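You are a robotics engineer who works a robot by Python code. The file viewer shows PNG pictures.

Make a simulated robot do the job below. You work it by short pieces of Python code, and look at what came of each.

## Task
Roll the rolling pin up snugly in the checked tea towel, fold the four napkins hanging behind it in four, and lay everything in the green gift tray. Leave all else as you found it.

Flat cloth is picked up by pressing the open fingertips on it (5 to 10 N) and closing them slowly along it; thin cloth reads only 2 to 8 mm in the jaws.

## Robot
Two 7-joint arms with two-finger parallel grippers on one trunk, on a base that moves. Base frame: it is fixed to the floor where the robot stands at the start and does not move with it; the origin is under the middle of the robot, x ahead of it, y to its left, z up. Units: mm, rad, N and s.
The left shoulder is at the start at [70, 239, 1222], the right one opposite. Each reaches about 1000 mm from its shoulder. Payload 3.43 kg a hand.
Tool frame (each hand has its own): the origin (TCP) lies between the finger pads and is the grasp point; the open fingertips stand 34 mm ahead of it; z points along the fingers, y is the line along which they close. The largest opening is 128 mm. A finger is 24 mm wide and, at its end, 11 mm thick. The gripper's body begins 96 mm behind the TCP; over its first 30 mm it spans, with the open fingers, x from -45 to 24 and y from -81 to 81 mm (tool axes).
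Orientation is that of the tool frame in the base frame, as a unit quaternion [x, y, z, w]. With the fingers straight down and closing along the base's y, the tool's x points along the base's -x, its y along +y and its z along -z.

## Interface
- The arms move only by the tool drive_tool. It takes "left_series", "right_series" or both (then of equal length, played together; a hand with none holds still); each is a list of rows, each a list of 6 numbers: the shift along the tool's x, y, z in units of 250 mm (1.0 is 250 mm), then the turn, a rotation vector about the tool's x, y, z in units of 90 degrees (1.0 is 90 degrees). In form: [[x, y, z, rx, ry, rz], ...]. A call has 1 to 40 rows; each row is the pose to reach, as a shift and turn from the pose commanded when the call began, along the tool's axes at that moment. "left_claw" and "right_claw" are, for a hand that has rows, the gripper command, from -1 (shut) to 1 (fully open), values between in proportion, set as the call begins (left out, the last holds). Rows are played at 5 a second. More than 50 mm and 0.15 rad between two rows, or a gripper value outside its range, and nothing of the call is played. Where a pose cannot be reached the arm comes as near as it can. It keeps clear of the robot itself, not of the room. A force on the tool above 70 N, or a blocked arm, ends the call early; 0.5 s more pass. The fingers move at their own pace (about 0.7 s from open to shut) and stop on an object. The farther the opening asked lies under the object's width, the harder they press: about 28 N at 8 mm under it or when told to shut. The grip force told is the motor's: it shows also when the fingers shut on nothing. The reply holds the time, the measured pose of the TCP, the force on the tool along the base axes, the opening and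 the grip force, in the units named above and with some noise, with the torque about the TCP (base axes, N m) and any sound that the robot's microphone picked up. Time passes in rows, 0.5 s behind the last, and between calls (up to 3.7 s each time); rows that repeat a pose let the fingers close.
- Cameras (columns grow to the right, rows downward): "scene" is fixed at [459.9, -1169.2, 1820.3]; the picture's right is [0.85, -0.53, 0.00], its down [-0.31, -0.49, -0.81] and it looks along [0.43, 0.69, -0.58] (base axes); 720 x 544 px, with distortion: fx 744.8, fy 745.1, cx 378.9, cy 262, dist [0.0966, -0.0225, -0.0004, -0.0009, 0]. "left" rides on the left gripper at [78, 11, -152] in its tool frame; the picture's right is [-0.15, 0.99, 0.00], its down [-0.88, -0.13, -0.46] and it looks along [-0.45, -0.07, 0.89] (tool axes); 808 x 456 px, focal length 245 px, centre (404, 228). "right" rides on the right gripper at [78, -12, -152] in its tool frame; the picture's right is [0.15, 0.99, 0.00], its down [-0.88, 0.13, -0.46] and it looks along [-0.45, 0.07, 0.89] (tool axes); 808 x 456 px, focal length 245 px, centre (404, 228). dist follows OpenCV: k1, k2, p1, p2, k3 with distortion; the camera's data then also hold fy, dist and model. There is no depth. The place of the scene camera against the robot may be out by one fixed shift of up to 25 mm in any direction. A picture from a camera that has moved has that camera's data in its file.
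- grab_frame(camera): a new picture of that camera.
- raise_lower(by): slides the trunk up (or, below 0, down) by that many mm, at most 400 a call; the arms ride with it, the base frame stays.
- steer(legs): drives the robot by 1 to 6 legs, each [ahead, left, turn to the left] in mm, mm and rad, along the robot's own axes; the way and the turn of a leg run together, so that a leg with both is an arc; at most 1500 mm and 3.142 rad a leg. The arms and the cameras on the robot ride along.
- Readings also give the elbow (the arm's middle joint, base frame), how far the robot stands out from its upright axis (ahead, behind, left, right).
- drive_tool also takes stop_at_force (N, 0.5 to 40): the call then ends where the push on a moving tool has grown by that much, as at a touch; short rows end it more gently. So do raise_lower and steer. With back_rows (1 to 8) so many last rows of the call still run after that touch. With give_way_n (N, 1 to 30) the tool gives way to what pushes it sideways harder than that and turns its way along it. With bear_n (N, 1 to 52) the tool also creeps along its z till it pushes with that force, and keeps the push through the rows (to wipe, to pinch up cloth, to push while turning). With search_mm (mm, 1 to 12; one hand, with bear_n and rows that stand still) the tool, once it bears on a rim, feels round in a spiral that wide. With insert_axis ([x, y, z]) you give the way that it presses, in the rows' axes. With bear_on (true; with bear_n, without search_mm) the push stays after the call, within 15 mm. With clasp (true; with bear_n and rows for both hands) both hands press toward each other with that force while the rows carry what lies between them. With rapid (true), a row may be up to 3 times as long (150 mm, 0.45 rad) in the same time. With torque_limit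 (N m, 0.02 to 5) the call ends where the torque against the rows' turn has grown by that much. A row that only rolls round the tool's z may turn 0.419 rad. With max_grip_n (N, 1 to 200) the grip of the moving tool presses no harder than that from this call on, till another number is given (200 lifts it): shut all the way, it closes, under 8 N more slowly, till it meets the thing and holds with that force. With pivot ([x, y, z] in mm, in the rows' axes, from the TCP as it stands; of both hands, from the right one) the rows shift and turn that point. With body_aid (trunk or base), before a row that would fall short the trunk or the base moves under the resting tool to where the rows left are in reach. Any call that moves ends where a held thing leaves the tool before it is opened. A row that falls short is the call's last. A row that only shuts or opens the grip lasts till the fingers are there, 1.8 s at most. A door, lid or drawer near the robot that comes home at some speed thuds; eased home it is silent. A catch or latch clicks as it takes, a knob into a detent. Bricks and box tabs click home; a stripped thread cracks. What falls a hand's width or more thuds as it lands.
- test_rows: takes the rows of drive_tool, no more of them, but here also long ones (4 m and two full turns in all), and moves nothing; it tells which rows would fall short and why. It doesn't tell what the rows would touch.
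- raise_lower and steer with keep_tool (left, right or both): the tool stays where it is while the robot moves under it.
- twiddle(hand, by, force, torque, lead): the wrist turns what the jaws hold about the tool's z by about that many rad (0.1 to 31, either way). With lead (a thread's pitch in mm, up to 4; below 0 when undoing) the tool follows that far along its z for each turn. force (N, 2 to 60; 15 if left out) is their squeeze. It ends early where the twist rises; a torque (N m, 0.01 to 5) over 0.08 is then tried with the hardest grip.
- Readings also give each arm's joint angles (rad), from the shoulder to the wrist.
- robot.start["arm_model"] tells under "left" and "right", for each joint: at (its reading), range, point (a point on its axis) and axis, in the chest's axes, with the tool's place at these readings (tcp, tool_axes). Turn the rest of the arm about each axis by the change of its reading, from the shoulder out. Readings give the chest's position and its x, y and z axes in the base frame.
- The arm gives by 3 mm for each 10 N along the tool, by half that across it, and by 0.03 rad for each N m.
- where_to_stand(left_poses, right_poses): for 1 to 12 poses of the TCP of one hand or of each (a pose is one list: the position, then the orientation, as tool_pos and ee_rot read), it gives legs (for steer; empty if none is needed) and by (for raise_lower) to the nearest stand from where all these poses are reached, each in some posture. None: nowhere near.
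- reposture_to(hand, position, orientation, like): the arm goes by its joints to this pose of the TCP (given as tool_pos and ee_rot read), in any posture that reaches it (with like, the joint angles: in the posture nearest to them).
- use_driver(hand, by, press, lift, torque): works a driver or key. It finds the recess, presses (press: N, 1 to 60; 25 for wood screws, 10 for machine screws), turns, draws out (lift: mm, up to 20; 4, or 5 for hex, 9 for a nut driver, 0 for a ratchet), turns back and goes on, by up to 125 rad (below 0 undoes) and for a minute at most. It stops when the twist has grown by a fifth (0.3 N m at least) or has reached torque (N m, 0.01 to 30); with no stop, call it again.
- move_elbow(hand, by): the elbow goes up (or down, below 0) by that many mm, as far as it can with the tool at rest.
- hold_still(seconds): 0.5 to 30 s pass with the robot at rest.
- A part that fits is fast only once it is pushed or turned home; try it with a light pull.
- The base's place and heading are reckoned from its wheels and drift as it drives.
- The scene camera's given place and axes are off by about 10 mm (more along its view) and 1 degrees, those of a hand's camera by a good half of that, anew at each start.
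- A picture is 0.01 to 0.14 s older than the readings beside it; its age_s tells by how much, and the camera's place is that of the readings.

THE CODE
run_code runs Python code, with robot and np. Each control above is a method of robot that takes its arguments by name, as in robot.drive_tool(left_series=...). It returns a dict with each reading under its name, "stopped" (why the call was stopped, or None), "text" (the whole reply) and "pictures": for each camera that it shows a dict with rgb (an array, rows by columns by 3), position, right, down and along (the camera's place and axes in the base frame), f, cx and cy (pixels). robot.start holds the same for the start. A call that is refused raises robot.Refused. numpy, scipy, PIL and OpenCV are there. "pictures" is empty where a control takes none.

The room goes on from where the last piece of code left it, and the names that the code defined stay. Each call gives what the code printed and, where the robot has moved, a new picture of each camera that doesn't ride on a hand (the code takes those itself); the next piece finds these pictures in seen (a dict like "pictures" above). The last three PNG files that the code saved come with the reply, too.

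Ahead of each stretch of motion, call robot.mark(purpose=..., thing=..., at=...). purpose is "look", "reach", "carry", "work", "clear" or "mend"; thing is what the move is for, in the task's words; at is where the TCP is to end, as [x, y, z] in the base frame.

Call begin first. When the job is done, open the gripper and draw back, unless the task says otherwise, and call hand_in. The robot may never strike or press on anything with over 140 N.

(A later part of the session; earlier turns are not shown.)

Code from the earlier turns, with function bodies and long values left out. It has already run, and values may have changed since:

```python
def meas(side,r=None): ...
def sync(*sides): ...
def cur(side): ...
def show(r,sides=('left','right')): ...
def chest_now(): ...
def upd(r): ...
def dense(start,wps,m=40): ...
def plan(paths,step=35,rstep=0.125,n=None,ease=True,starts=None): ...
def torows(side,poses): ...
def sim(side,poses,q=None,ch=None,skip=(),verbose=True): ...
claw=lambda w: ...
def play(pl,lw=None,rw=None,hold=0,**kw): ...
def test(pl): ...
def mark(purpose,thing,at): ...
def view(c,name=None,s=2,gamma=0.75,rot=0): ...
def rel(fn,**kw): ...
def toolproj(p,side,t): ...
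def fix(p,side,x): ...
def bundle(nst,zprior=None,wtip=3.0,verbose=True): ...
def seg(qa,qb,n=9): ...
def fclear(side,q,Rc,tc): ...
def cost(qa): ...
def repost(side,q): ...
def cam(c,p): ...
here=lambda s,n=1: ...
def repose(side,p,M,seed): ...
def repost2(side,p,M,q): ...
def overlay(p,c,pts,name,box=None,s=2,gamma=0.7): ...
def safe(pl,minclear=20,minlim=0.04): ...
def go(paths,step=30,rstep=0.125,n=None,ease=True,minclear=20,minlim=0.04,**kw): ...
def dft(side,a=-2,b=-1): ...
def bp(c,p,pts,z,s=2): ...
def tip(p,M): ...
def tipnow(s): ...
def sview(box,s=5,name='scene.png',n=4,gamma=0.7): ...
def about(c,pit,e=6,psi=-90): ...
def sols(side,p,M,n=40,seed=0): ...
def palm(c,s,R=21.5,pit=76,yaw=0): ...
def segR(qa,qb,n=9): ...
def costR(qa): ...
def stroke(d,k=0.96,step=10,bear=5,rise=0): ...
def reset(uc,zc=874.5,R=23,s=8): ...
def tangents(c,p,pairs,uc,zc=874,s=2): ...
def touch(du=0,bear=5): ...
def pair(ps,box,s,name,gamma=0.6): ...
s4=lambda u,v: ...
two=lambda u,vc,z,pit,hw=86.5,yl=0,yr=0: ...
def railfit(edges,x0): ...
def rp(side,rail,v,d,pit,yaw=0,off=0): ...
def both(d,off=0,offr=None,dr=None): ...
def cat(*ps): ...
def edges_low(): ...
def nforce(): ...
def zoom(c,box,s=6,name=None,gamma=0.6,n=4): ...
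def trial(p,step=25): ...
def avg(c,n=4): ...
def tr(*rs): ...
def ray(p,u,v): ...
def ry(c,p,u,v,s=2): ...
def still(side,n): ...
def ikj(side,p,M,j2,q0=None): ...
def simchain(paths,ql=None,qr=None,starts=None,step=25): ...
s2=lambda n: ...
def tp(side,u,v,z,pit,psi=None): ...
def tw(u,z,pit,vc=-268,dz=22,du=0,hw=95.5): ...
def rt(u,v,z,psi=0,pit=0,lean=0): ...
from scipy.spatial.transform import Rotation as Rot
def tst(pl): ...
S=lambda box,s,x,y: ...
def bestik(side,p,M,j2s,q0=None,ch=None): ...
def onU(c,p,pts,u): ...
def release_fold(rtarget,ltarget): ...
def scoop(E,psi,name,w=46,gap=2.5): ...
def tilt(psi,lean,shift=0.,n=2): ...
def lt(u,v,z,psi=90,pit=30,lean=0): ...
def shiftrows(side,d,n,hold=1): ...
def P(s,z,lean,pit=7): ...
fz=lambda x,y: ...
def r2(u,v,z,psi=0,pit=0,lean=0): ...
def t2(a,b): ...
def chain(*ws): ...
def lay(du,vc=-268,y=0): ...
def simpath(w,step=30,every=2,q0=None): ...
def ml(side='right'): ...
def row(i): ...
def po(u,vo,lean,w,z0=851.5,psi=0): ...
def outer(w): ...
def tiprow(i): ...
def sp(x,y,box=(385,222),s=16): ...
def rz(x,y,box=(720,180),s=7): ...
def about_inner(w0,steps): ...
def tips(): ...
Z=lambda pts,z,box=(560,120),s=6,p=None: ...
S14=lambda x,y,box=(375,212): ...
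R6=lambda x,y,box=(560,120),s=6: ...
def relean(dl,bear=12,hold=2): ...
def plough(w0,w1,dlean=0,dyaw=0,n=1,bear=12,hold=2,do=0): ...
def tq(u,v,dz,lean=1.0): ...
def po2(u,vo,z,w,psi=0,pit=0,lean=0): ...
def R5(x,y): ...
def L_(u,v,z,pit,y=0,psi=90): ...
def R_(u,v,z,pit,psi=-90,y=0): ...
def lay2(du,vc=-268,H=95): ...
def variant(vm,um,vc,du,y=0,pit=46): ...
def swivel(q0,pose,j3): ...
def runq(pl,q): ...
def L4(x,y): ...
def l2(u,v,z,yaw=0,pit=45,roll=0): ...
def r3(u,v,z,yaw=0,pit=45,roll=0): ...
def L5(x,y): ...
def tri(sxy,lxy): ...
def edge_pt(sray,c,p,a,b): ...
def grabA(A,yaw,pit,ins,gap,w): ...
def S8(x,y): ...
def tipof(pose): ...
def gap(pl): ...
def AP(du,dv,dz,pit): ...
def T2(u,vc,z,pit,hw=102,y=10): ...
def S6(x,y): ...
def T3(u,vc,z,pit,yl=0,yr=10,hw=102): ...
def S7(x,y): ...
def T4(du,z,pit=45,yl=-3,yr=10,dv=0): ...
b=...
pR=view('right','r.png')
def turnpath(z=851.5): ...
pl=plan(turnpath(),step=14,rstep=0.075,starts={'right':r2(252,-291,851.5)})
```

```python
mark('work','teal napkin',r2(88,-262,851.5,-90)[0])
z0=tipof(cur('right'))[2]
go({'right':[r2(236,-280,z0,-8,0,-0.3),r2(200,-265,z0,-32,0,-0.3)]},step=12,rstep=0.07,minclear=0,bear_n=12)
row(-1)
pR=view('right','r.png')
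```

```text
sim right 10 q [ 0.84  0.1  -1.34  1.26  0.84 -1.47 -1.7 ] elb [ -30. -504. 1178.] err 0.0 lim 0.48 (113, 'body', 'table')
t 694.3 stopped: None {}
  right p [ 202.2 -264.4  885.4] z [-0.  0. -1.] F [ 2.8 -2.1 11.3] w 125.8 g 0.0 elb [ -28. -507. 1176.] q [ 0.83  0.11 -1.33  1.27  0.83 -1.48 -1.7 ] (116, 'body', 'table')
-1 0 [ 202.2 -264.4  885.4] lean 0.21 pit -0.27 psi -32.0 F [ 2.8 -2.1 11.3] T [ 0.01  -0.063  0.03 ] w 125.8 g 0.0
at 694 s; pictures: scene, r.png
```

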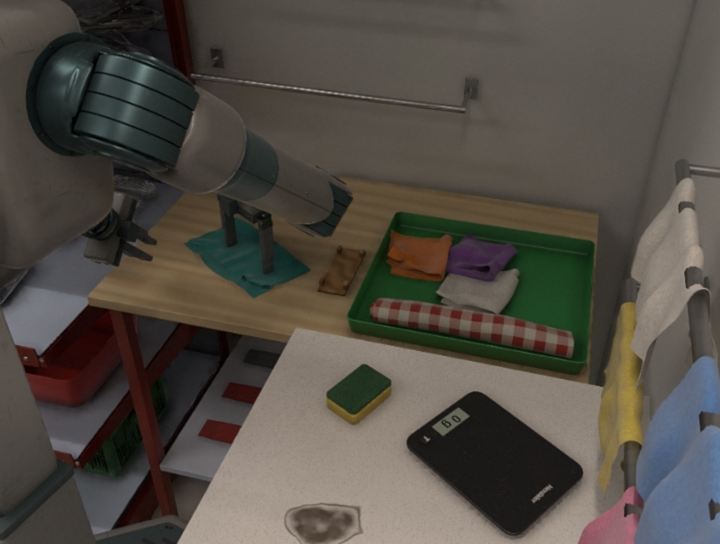

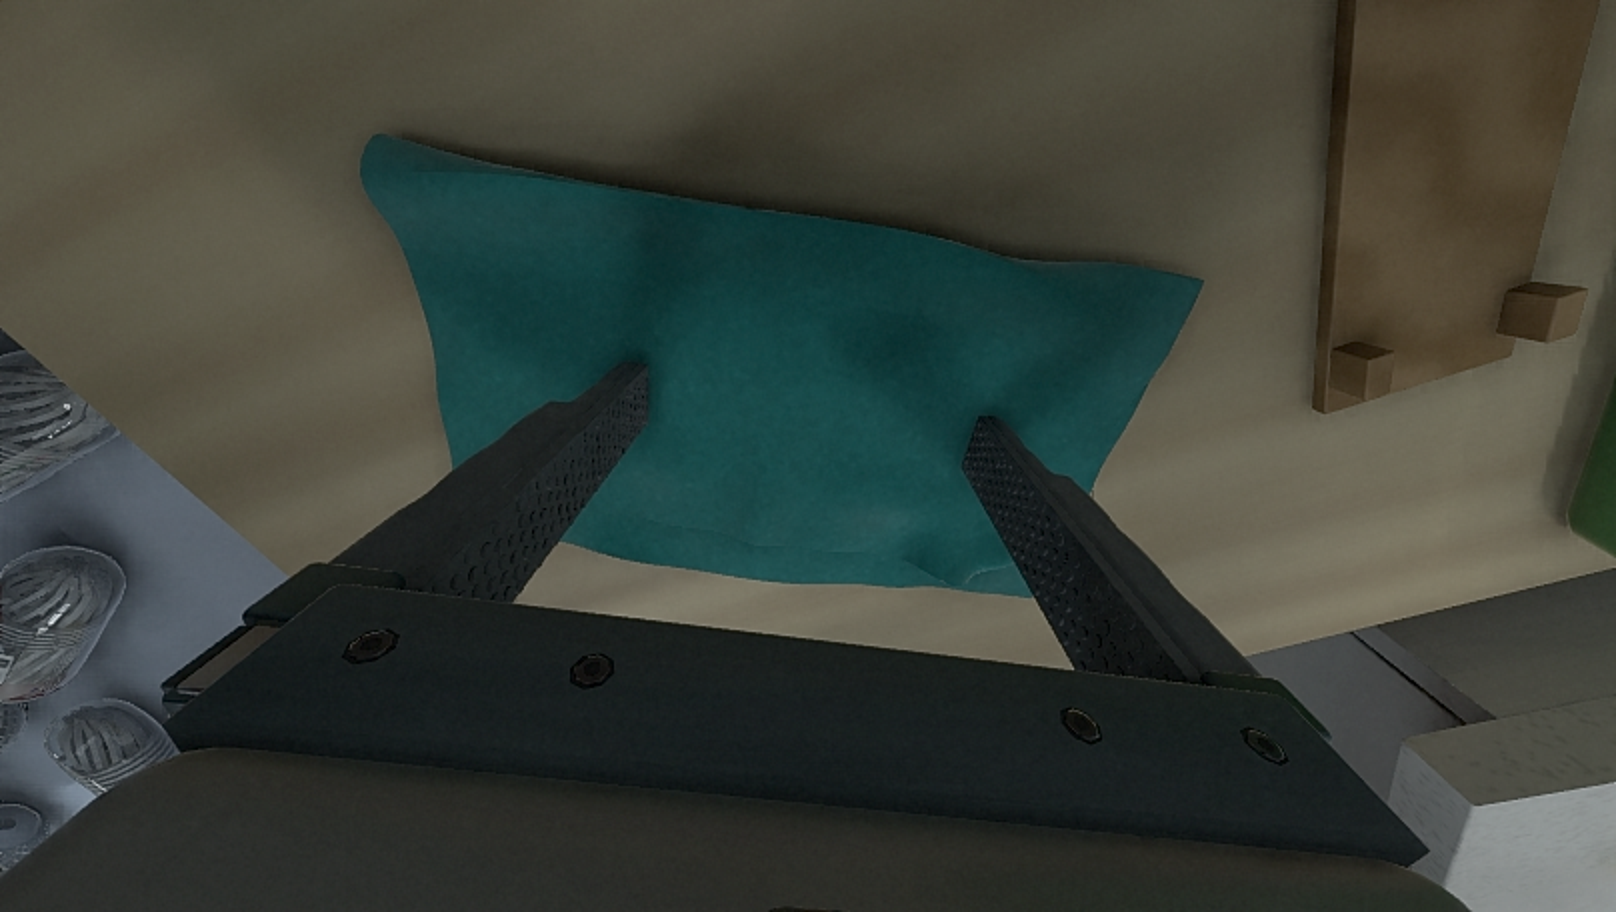

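```python
print('edge',bp('right',pR,[(1250,646),(1600,572)],848))
e=bp('right',pR,[(1204,281),(1150,380),(1095,480)],854);pp,M=cur('right');print(((e-tipof(cur('right')))@M).round(1))
ov=((e-tipof(cur('right')))@M)[1][1]
uc=-5-31+ov;print('centre',uc)
z0=tipof(cur('right'))[2]
# keep the present small tilt, only yaw
def yawed(u,v,dpsi):
    Mk=Rot.from_euler('z',dpsi,degrees=True).as_matrix()@M;return (np.array([u,v,z0])-34*Mk[:,2],Mk)
go({'right':[yawed(160,-265,-28),yawed(125,-268,-50),yawed(uc,-270,-58)]},step=12,rstep=0.07,minclear=0,bear_n=12)
row(-1)
pR=view('right','r.png')
ps=sview((135,215,305,345),s=8,name='scene.png',n=8)
```

```text
edge [[  -1.5 -422.5  848. ]
 [ -10.1 -571.6  848. ]]
[[ 71.9 121.6  -3.1]
 [ 36.5 120.1  -2.9]
 [ -6.9 118.   -2.6]]
centre 84.10710483775287
 sim right 17 q [ 0.55  0.21 -1.15  1.68  0.59 -1.7  -0.64] elb [-130. -532. 1103.] err 0.0 lim 0.31 (113, 'body', 'table')
t 698.2 stopped: None {}
  right p [  84.  -268.8  885.4] z [ 0.  0. -1.] F [ 3.1 -1.1 11.8] w 125.5 g 0.1 elb [-130. -532. 1101.] q [ 0.54  0.21 -1.15  1.69  0.58 -1.71 -0.63] (115, 'body', 'table')
-1 0 [  84.  -268.8  885.4] lean 0.26 pit 0.01 psi -90.0 F [ 3.1 -1.1 11.8] T [0.159 0.085 0.04 ] w 125.5 g 0.1
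at 698 s; pictures: scene, r.png, scene.png
```

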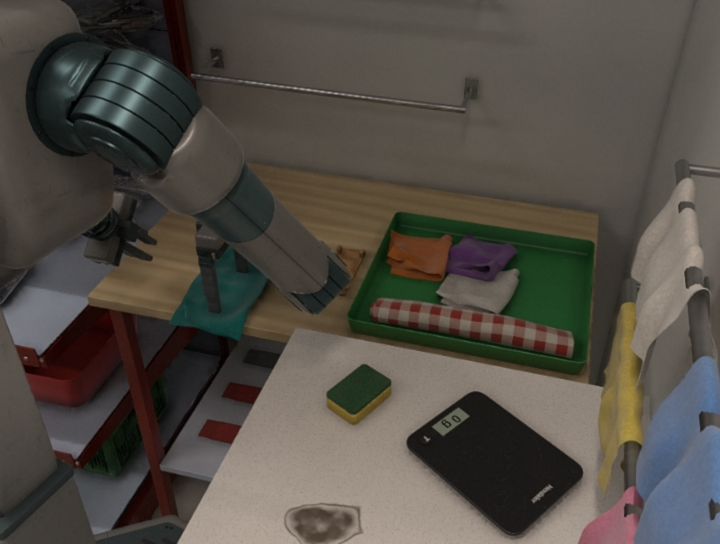

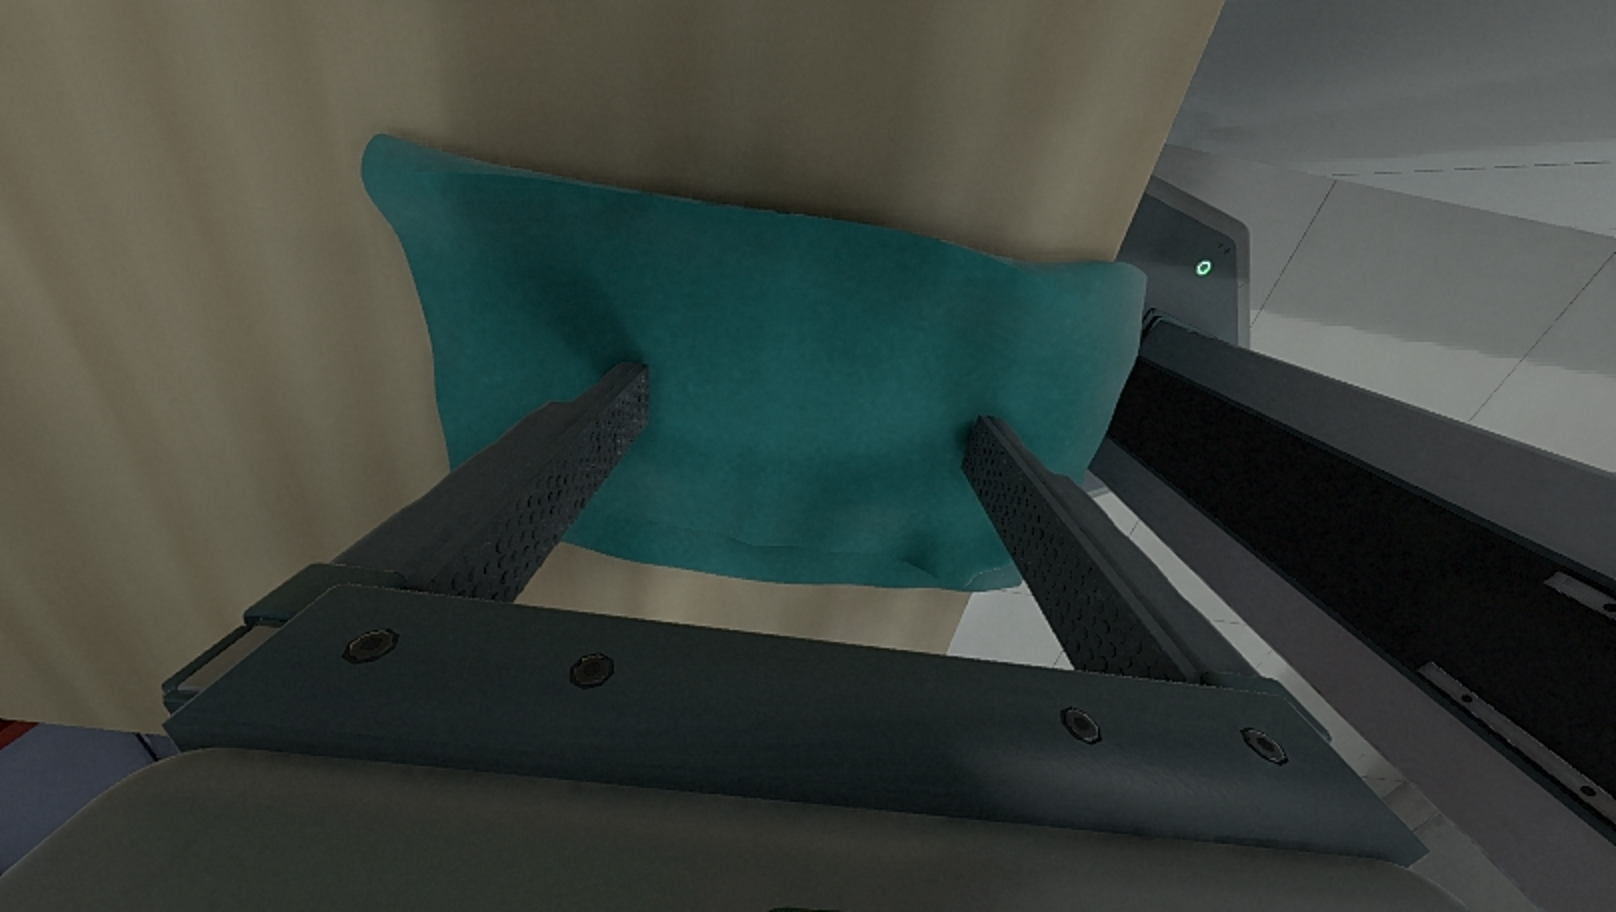

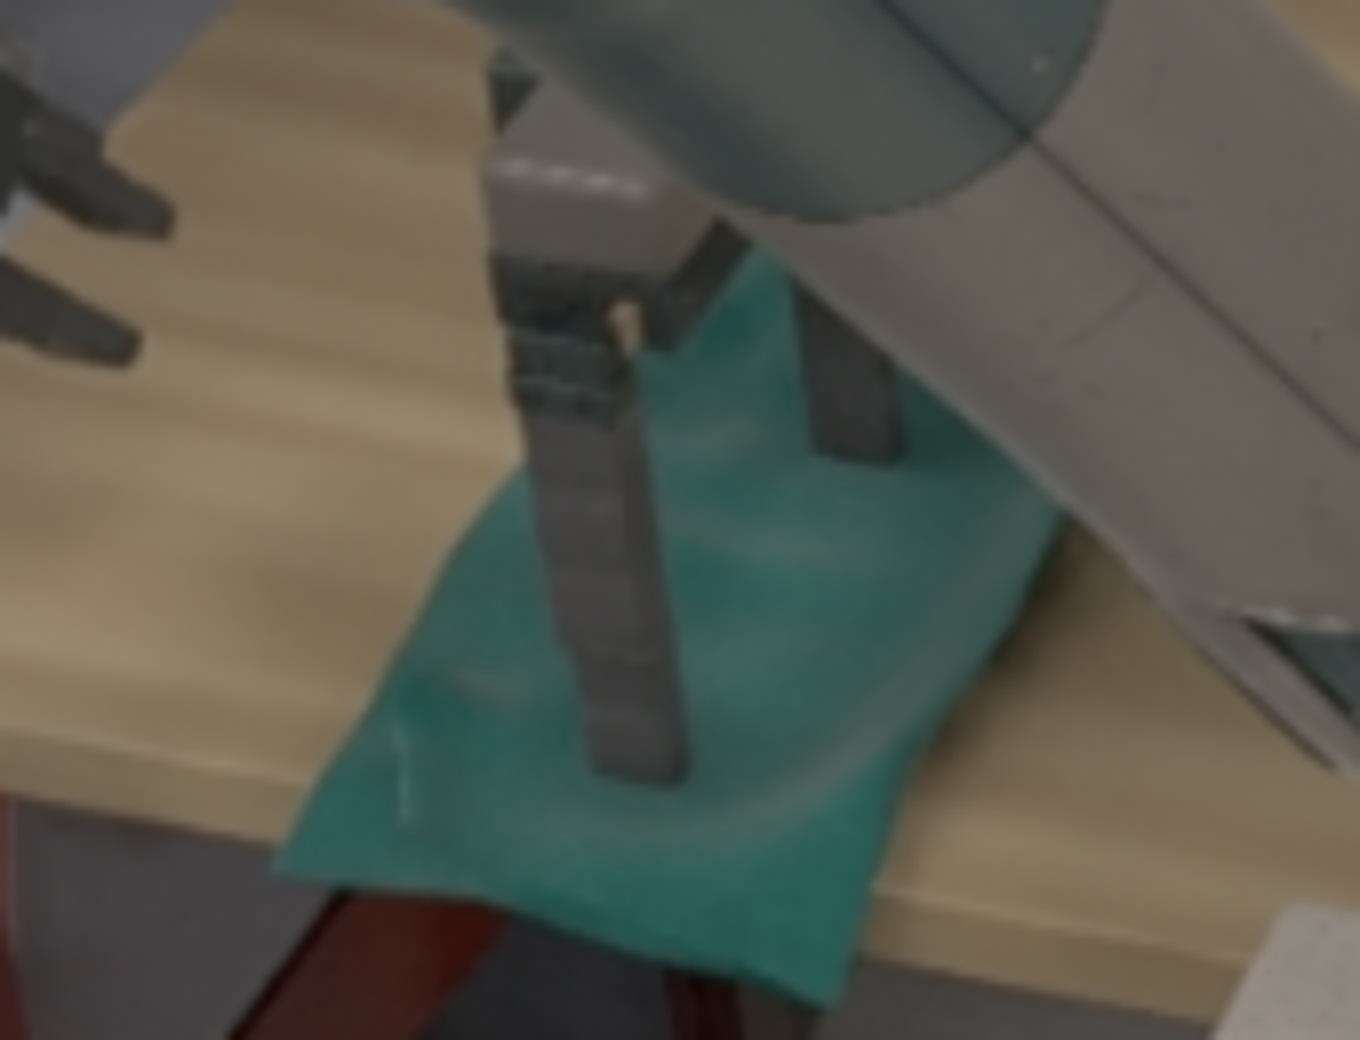

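```python
print('edge',bp('right',pR,[(1115,260),(1200,50),(950,650)],848))
def S8(x,y): return sp(x,y,(135,215),8)
print('R corner',tr(ry('scene',ps,*S8(828,1008),s=1),ry('right',pR,1145,277)))
for s_ in [(480,900),(600,935),(700,965),(275,878)]:
    print(s_,edge_pt(ry('scene',ps,*S8(*s_),s=1),'right',pR,(1133,370),(1090,465)))
for yaw,pit in [(0,50),(0,60),(0,70),(10,65),(10,75),(0,80)]:
    w={'right':[r3(60,-270,890,0,15),r3(-45,-272,885,yaw,pit),r3(-45,-272,852,yaw,pit),r3(-12,-272,846,yaw,pit)]}
    print(yaw,pit);safe(plan(w,step=35),0)
```

```text
edge [[  -7.7 -341.9  848. ]
 [  -6.7 -398.9  848. ]
 [  -7.2 -150.5  848. ]]
R corner (array([ -32.1, -337.6,  829.9]), [0.4, 0.4])
(480, 900) [ -34.4 -248.7  846.4]
(600, 935) [ -35.5 -280.5  843.3]
(700, 965) [ -36.6 -306.9  840.6]
(275, 878) [ -37.5 -195.5  844.1]
0 50
 sim right 10 q [ 0.19  0.46 -1.56  1.98 -0.67 -1.35 -0.12] elb [-306. -595. 1068.] err 0.0 lim 0.3 (85, 'fore', 'counter')
0 60
 sim right 12 q [ 0.14  0.46 -1.59  1.88 -0.93 -1.3   0.02] elb [-324. -590. 1065.] err 0.0 lim 0.3 (67, 'fore', 'counter')
0 70
 sim right 13 q [ 0.11  0.44 -1.62  1.75 -1.18 -1.28  0.19] elb [-335. -580. 1060.] err 0.0 lim 0.3 (47, 'fore', 'counter')
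10 65
 sim right 13 q [ 0.12  0.54 -1.56  1.85 -1.08 -1.06  0.07] elb [-342. -619. 1078.] err 0.0 lim 0.3 (50, 'fore', 'counter')
10 75
 sim right 14 q [ 0.09  0.52 -1.57  1.7  -1.38 -1.07  0.3 ] elb [-351. -606. 1072.] err 0.0 lim 0.3 (25, 'fore', 'counter')
0 80
 sim right 15 q [ 0.09  0.4  -1.63  1.58 -1.41 -1.32  0.37] elb [-339. -563. 1054.] err 0.0 lim 0.3 (28, 'fore', 'counter')
at 698 s; pictures: scene
```

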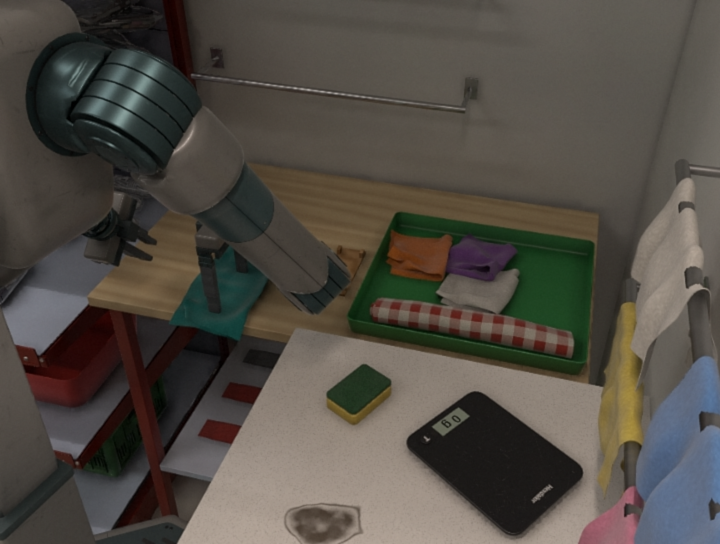

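```python
sync('right')
mark('reach','teal napkin',r3(-10,-270,850,0,70)[0])
p0=cur('right')
go({'right':[(p0[0]+[0,0,22],p0[1])]},step=12,ease=False,minclear=0)
go({'right':[r3(55,-270,905,0,15),r3(-15,-270,915,0,50),r3(-52,-270,888,0,70),r3(-52,-270,850,0,70)]},step=30,rw=44,minclear=10)
pR=view('right','r.png')
ps=sview((135,235,305,365),s=8,name='scene.png',n=8)
```

```text
sim right 2 q [ 0.56  0.21 -1.14  1.72  0.61 -1.76 -0.62] elb [-125. -533. 1107.] err 0.0 lim 0.25 (124, 'body', 'table')
t 699.2 stopped: None {}
  right p [  82.  -270.3  901.7] z [ 0.  0. -1.] F [ 0.3 -0.4  0.5] w 125.6 g 0.0 elb [-127. -535. 1103.] q [ 0.55  0.22 -1.14  1.74  0.6  -1.75 -0.61] (131, 'up', 'counter')
 sim right 13 q [ 0.1   0.46 -1.7   1.77 -1.22 -1.37  0.21] elb [-345. -584. 1062.] err 0.0 lim 0.25 (49, 'fore', 'counter')
t 703.1 stopped: None {}
  right p [ -86.1 -270.5  856.6] z [ 0.94 -0.   -0.34] F [-0.3 -2.1  0.2] w 44.2 g 0.1 elb [-346. -582. 1060.] q [ 0.09  0.45 -1.7   1.76 -1.23 -1.37  0.22] (48, 'fore', 'counter')
at 703 s; pictures: scene, r.png, scene.png
```

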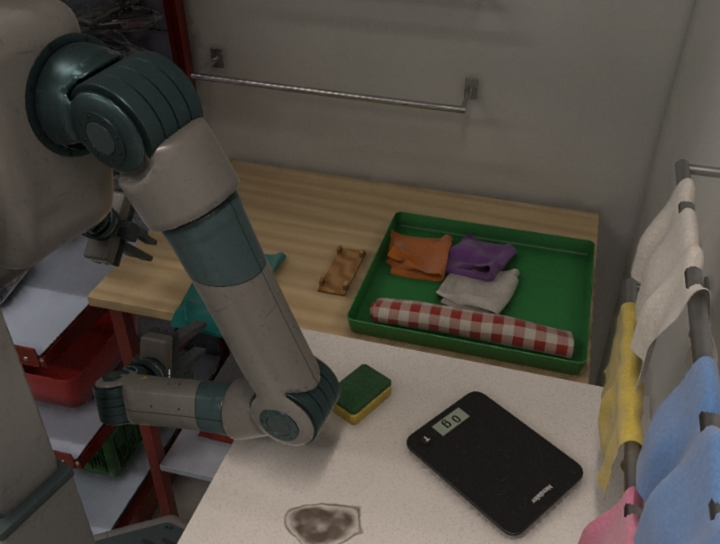

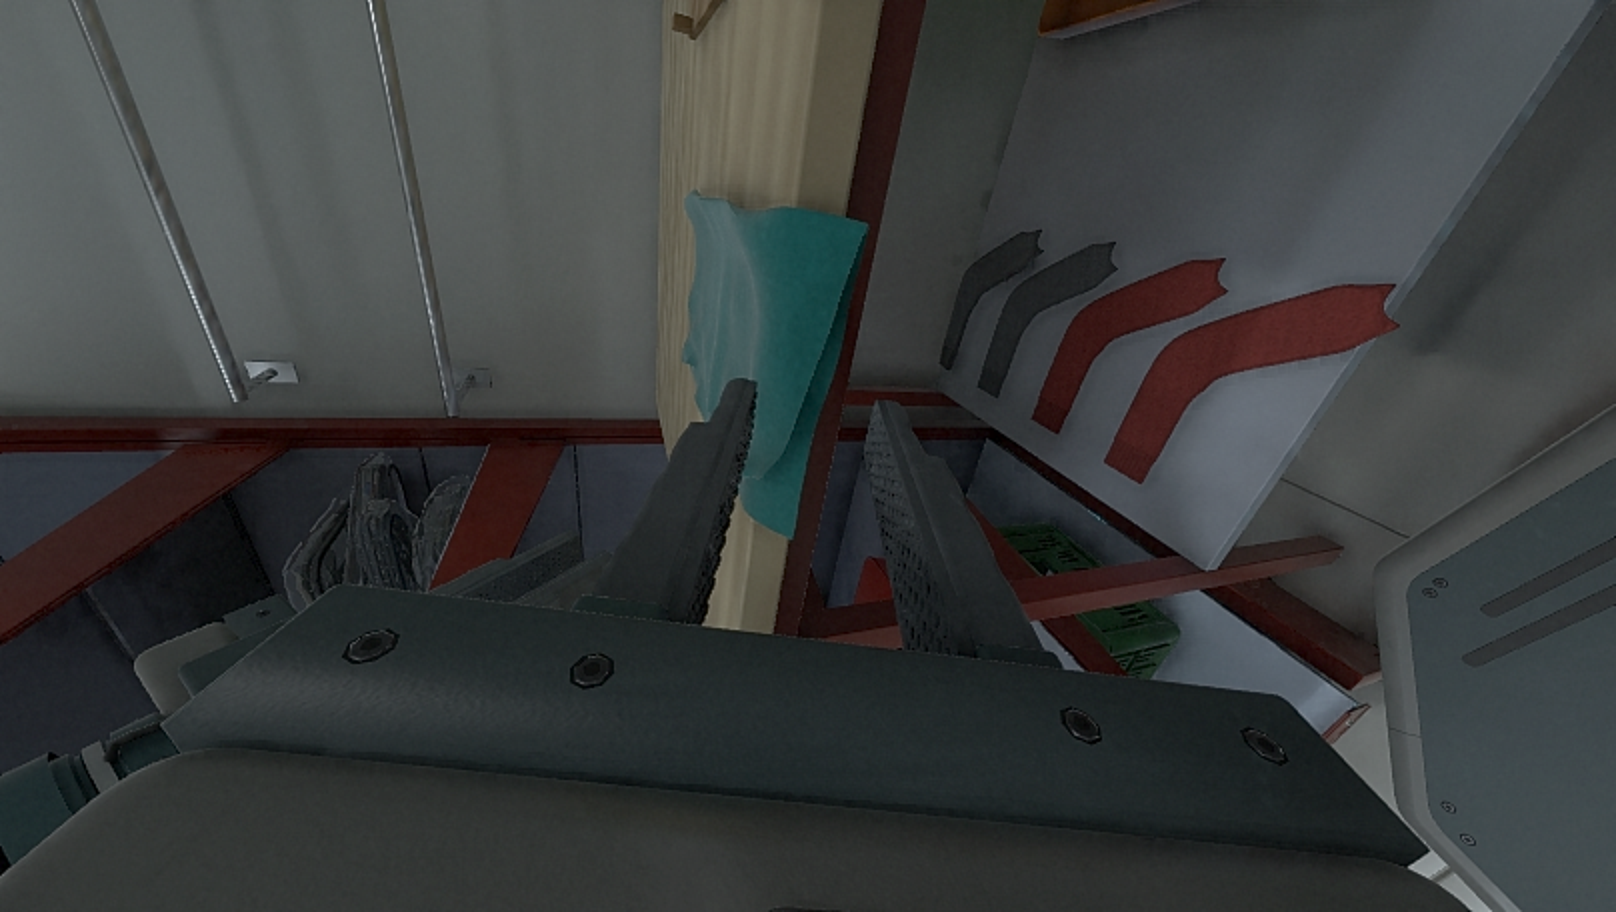

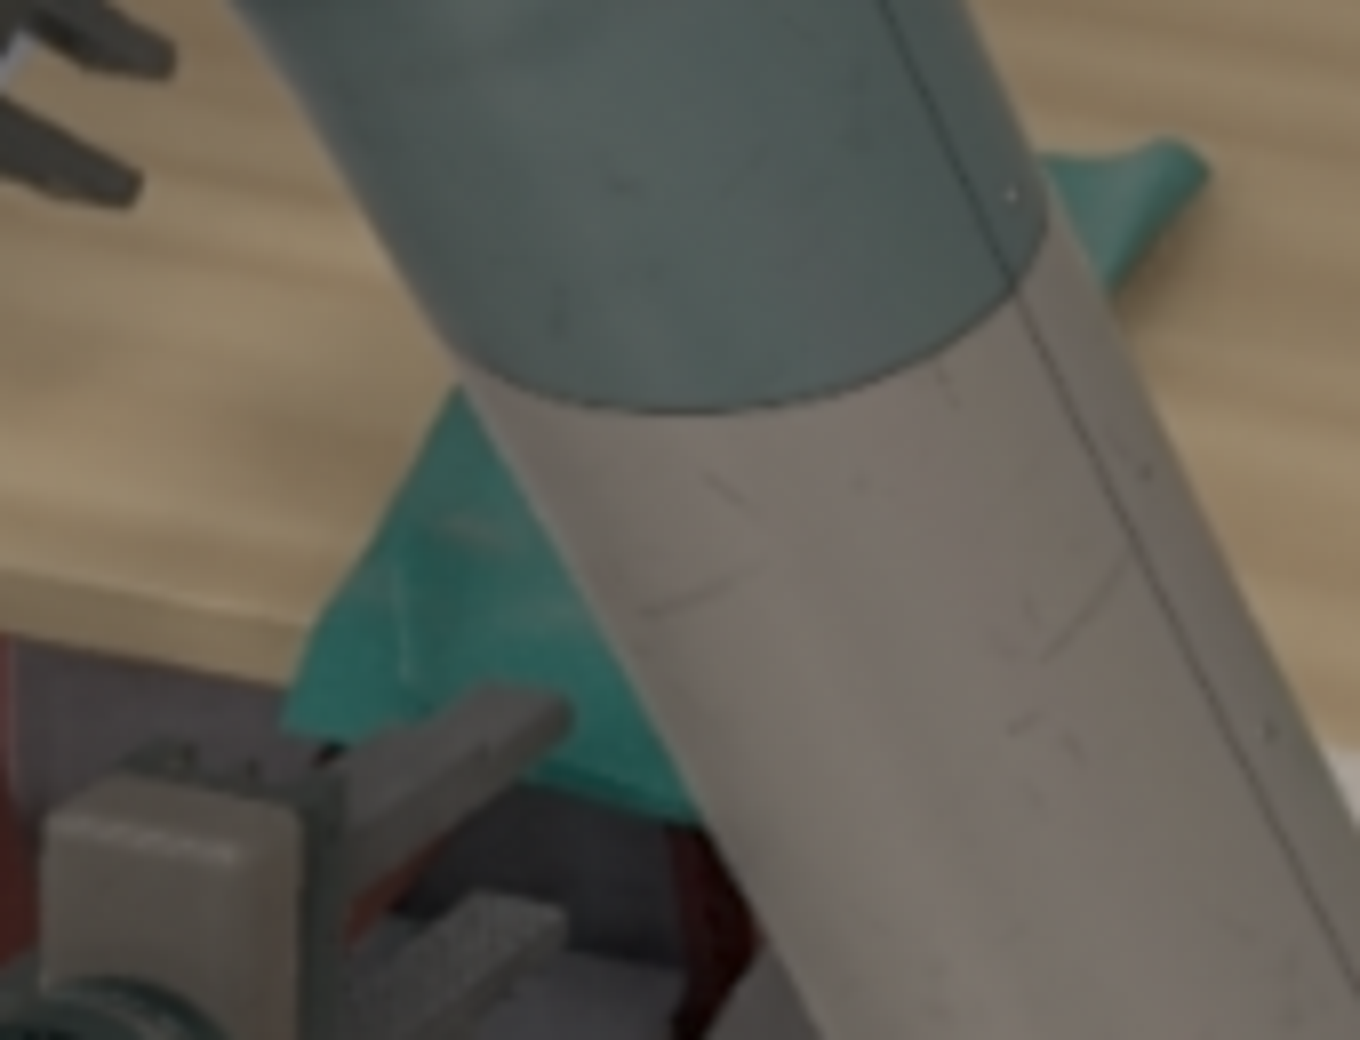

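```python
sync('right')
def S8(x,y): return sp(x,y,(135,235),8)
for s_ in [(530,782),(680,822),(285,728)]:
    print(s_,edge_pt(ry('scene',ps,*S8(*s_),s=1),'right',pR,(833,372),(805,470)))
print('lower edge on u=-30',onU('right',pR,[(867,224),(845,315),(830,380),(812,440),(795,535)],-30))
print('top edge on u=-33',onU('right',pR,[(822,350),(800,410),(785,450)],-33))
print('table top rim',onU('right',pR,[(805,150),(750,560)],-7),'bottom',onU('right',pR,[(858,150),(783,560)],-7))
pz=zoom('right',(660,180,960,560),s=6,name='rz.png',gamma=0.6)
```

```text
(530, 782) [ -31.1 -258.3  832.2]
(680, 822) [ -31.  -297.5  828.1]
(285, 728) [ -38.  -198.   841.9]
lower edge on u=-30 [[ -30.  -340.5  826.5]
 [ -30.  -306.1  828.5]
 [ -30.  -277.9  829.9]
 [ -30.  -248.8  833.4]
 [ -30.  -194.6  833.5]]
top edge on u=-33 [[ -33.  -291.8  837.3]
 [ -33.  -264.8  842.8]
 [ -33.  -245.4  846.9]]
table top rim [[  -7.  -361.7  847.2]
 [  -7.  -161.2  848. ]] bottom [[  -7.  -365.6  825.3]
 [  -7.  -158.7  828. ]]
at 703 s; pictures: rz.png
```

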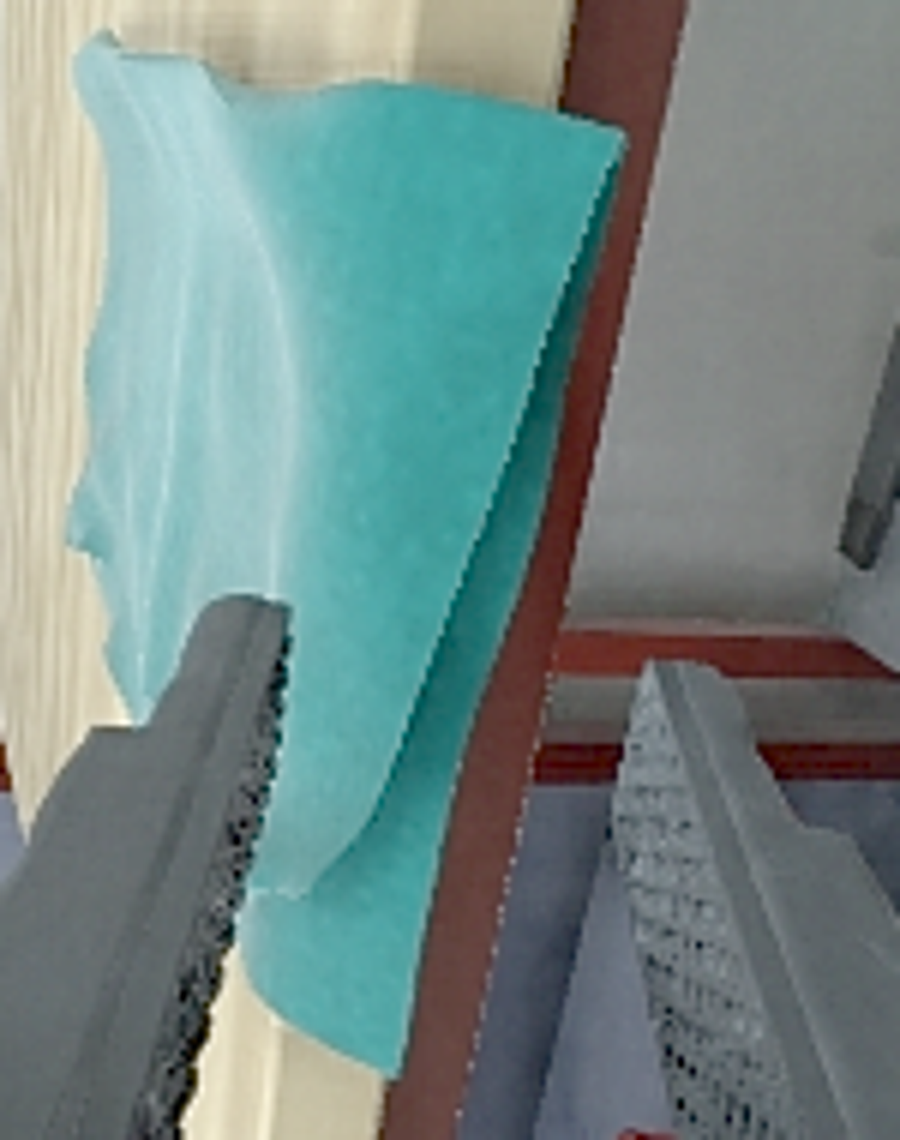

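```python
go({'right':[r3(-25,-271,846,0,70),r3(0,-271,846,0,70),r3(-2,-271,854,0,70),r3(-7,-271,868,0,70)]},step=9,rw=60,minclear=10)
row(-1)
pz=zoom('right',(660,180,1020,560),s=6,name='rz.png',gamma=0.6)
ps=sview((135,255,275,365),s=9,name='scene.png',n=8)
```

```text
sim right 10 q [ 0.16  0.45 -1.66  1.82 -1.13 -1.34  0.15] elb [-320. -587. 1064.] err 0.0 lim 0.64 (47, 'fore', 'counter')
t 705.6 stopped: None {}
  right p [ -38.  -271.5  879.6] z [ 0.94 -0.   -0.34] F [-0.1 -2.8 -0.2] w 60.2 g 0.0 elb [-316. -588. 1062.] q [ 0.16  0.45 -1.67  1.82 -1.13 -1.36  0.14] (58, 'fore', 'counter')
-1 0 [ -38.  -271.5  879.6] lean -0.22 pit 53.81 psi -90.0 F [-0.1 -2.8 -0.2] T [ 0.217 -0.118  0.47 ] w 60.2 g 0.0
at 706 s; pictures: scene, rz.png, scene.png
```

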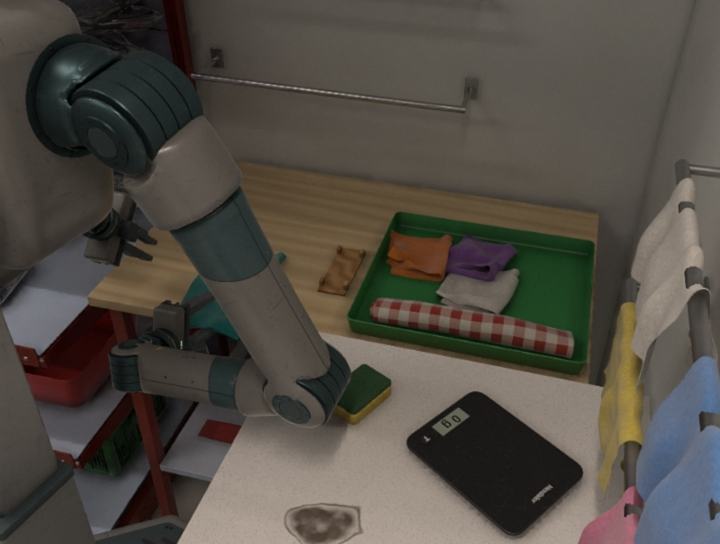

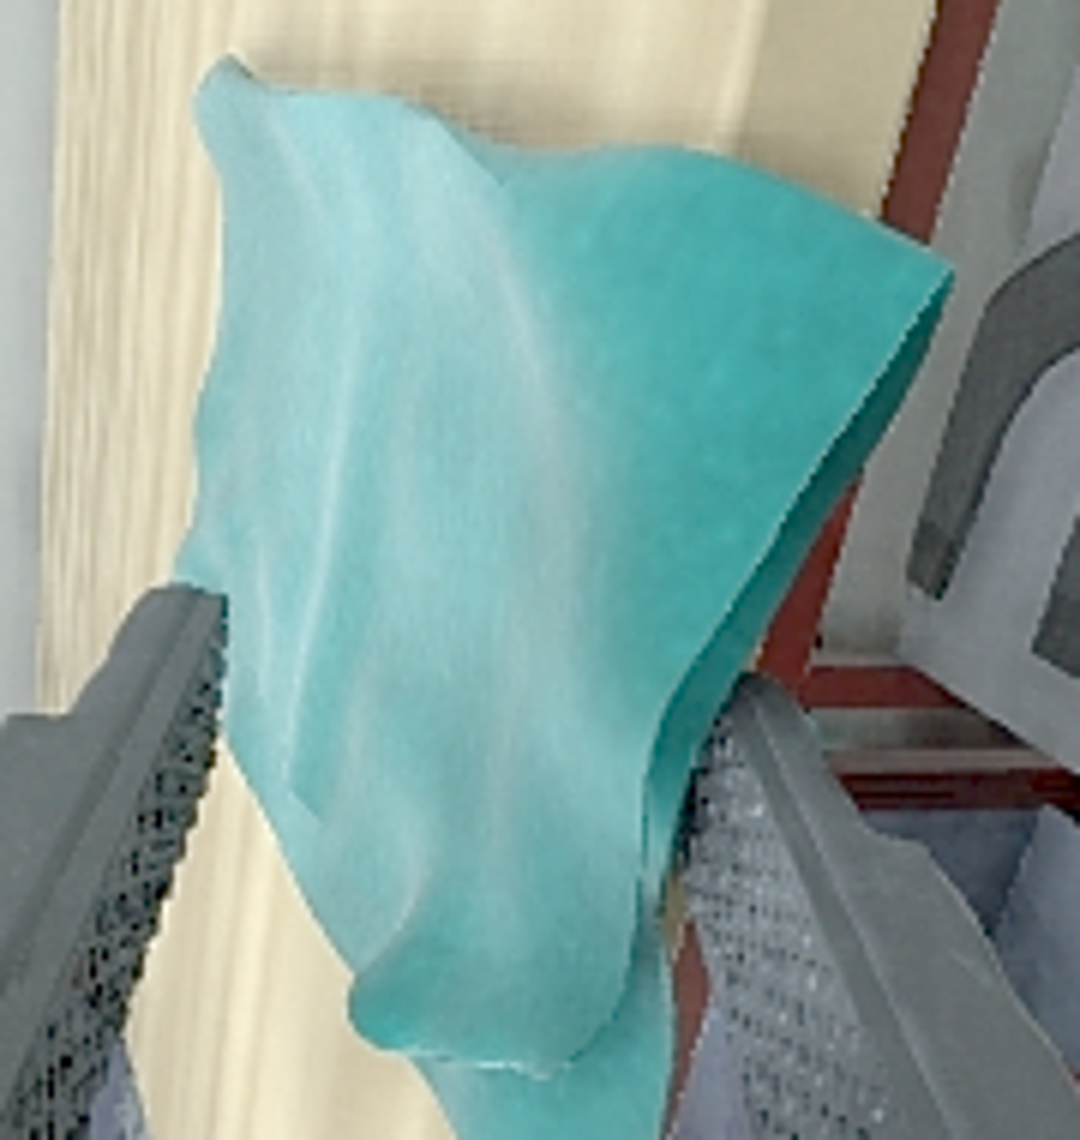

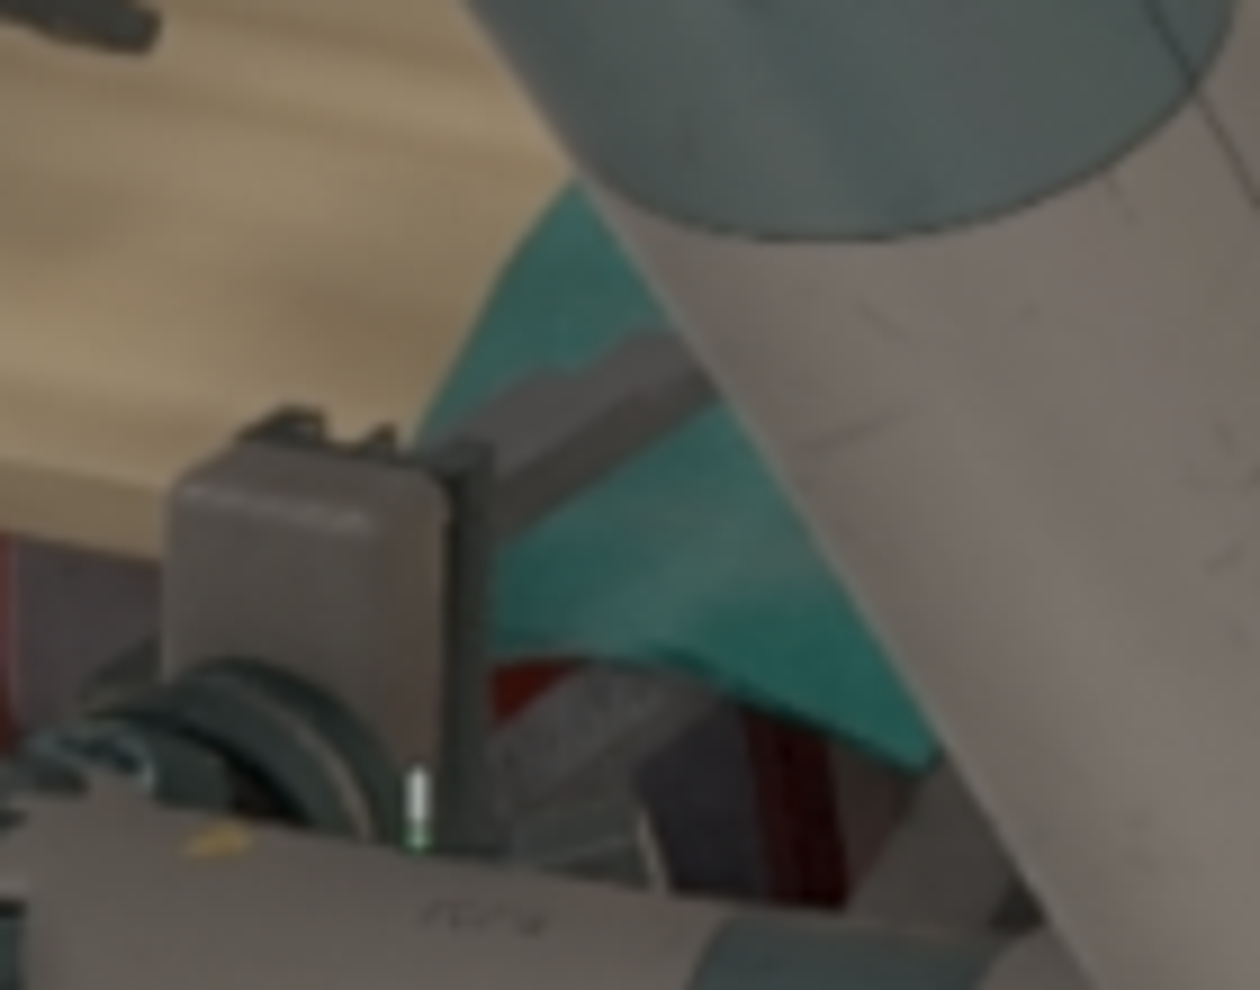

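```python
pp,M=cur('right');t=tipof(cur('right'))
o,d=ry('right',pz,660+690/3,180+800/3);n=M[:,1];x=o+d*((t+30*n-o)@n)/(d@n);print(x.round(1),((x-t)@M).round(1))
pl=plan({'right':[r3(-11,-271,850,0,70)]},n=3,ease=False)
play(pl,hold=3,rw=0,max_grip_n=25);row(-1)
pz=zoom('right',(660,180,1020,560),s=6,name='rz.png',gamma=0.6)
ps=sview((135,255,275,365),s=9,name='scene.png',n=8)
```

```text
[ -23.4 -267.7  842. ] [-3.3 30.  -6.5]
t 707.1 stopped: None {}
  right p [ -41.7 -271.1  864. ] z [ 0.94 -0.   -0.34] F [ 0.2 -2.3  4.1] w 2.5 g 17.9 elb [-319. -583. 1060.] q [ 0.15  0.44 -1.67  1.77 -1.16 -1.34  0.19] (50, 'fore', 'counter')
-1 0 [ -41.7 -271.1  864. ] lean -0.17 pit 53.89 psi -90.0 F [ 0.2 -2.3  4.1] T [ 0.162 -0.312  0.29 ] w 2.5 g 17.9
at 707 s; pictures: scene, rz.png, scene.png
```

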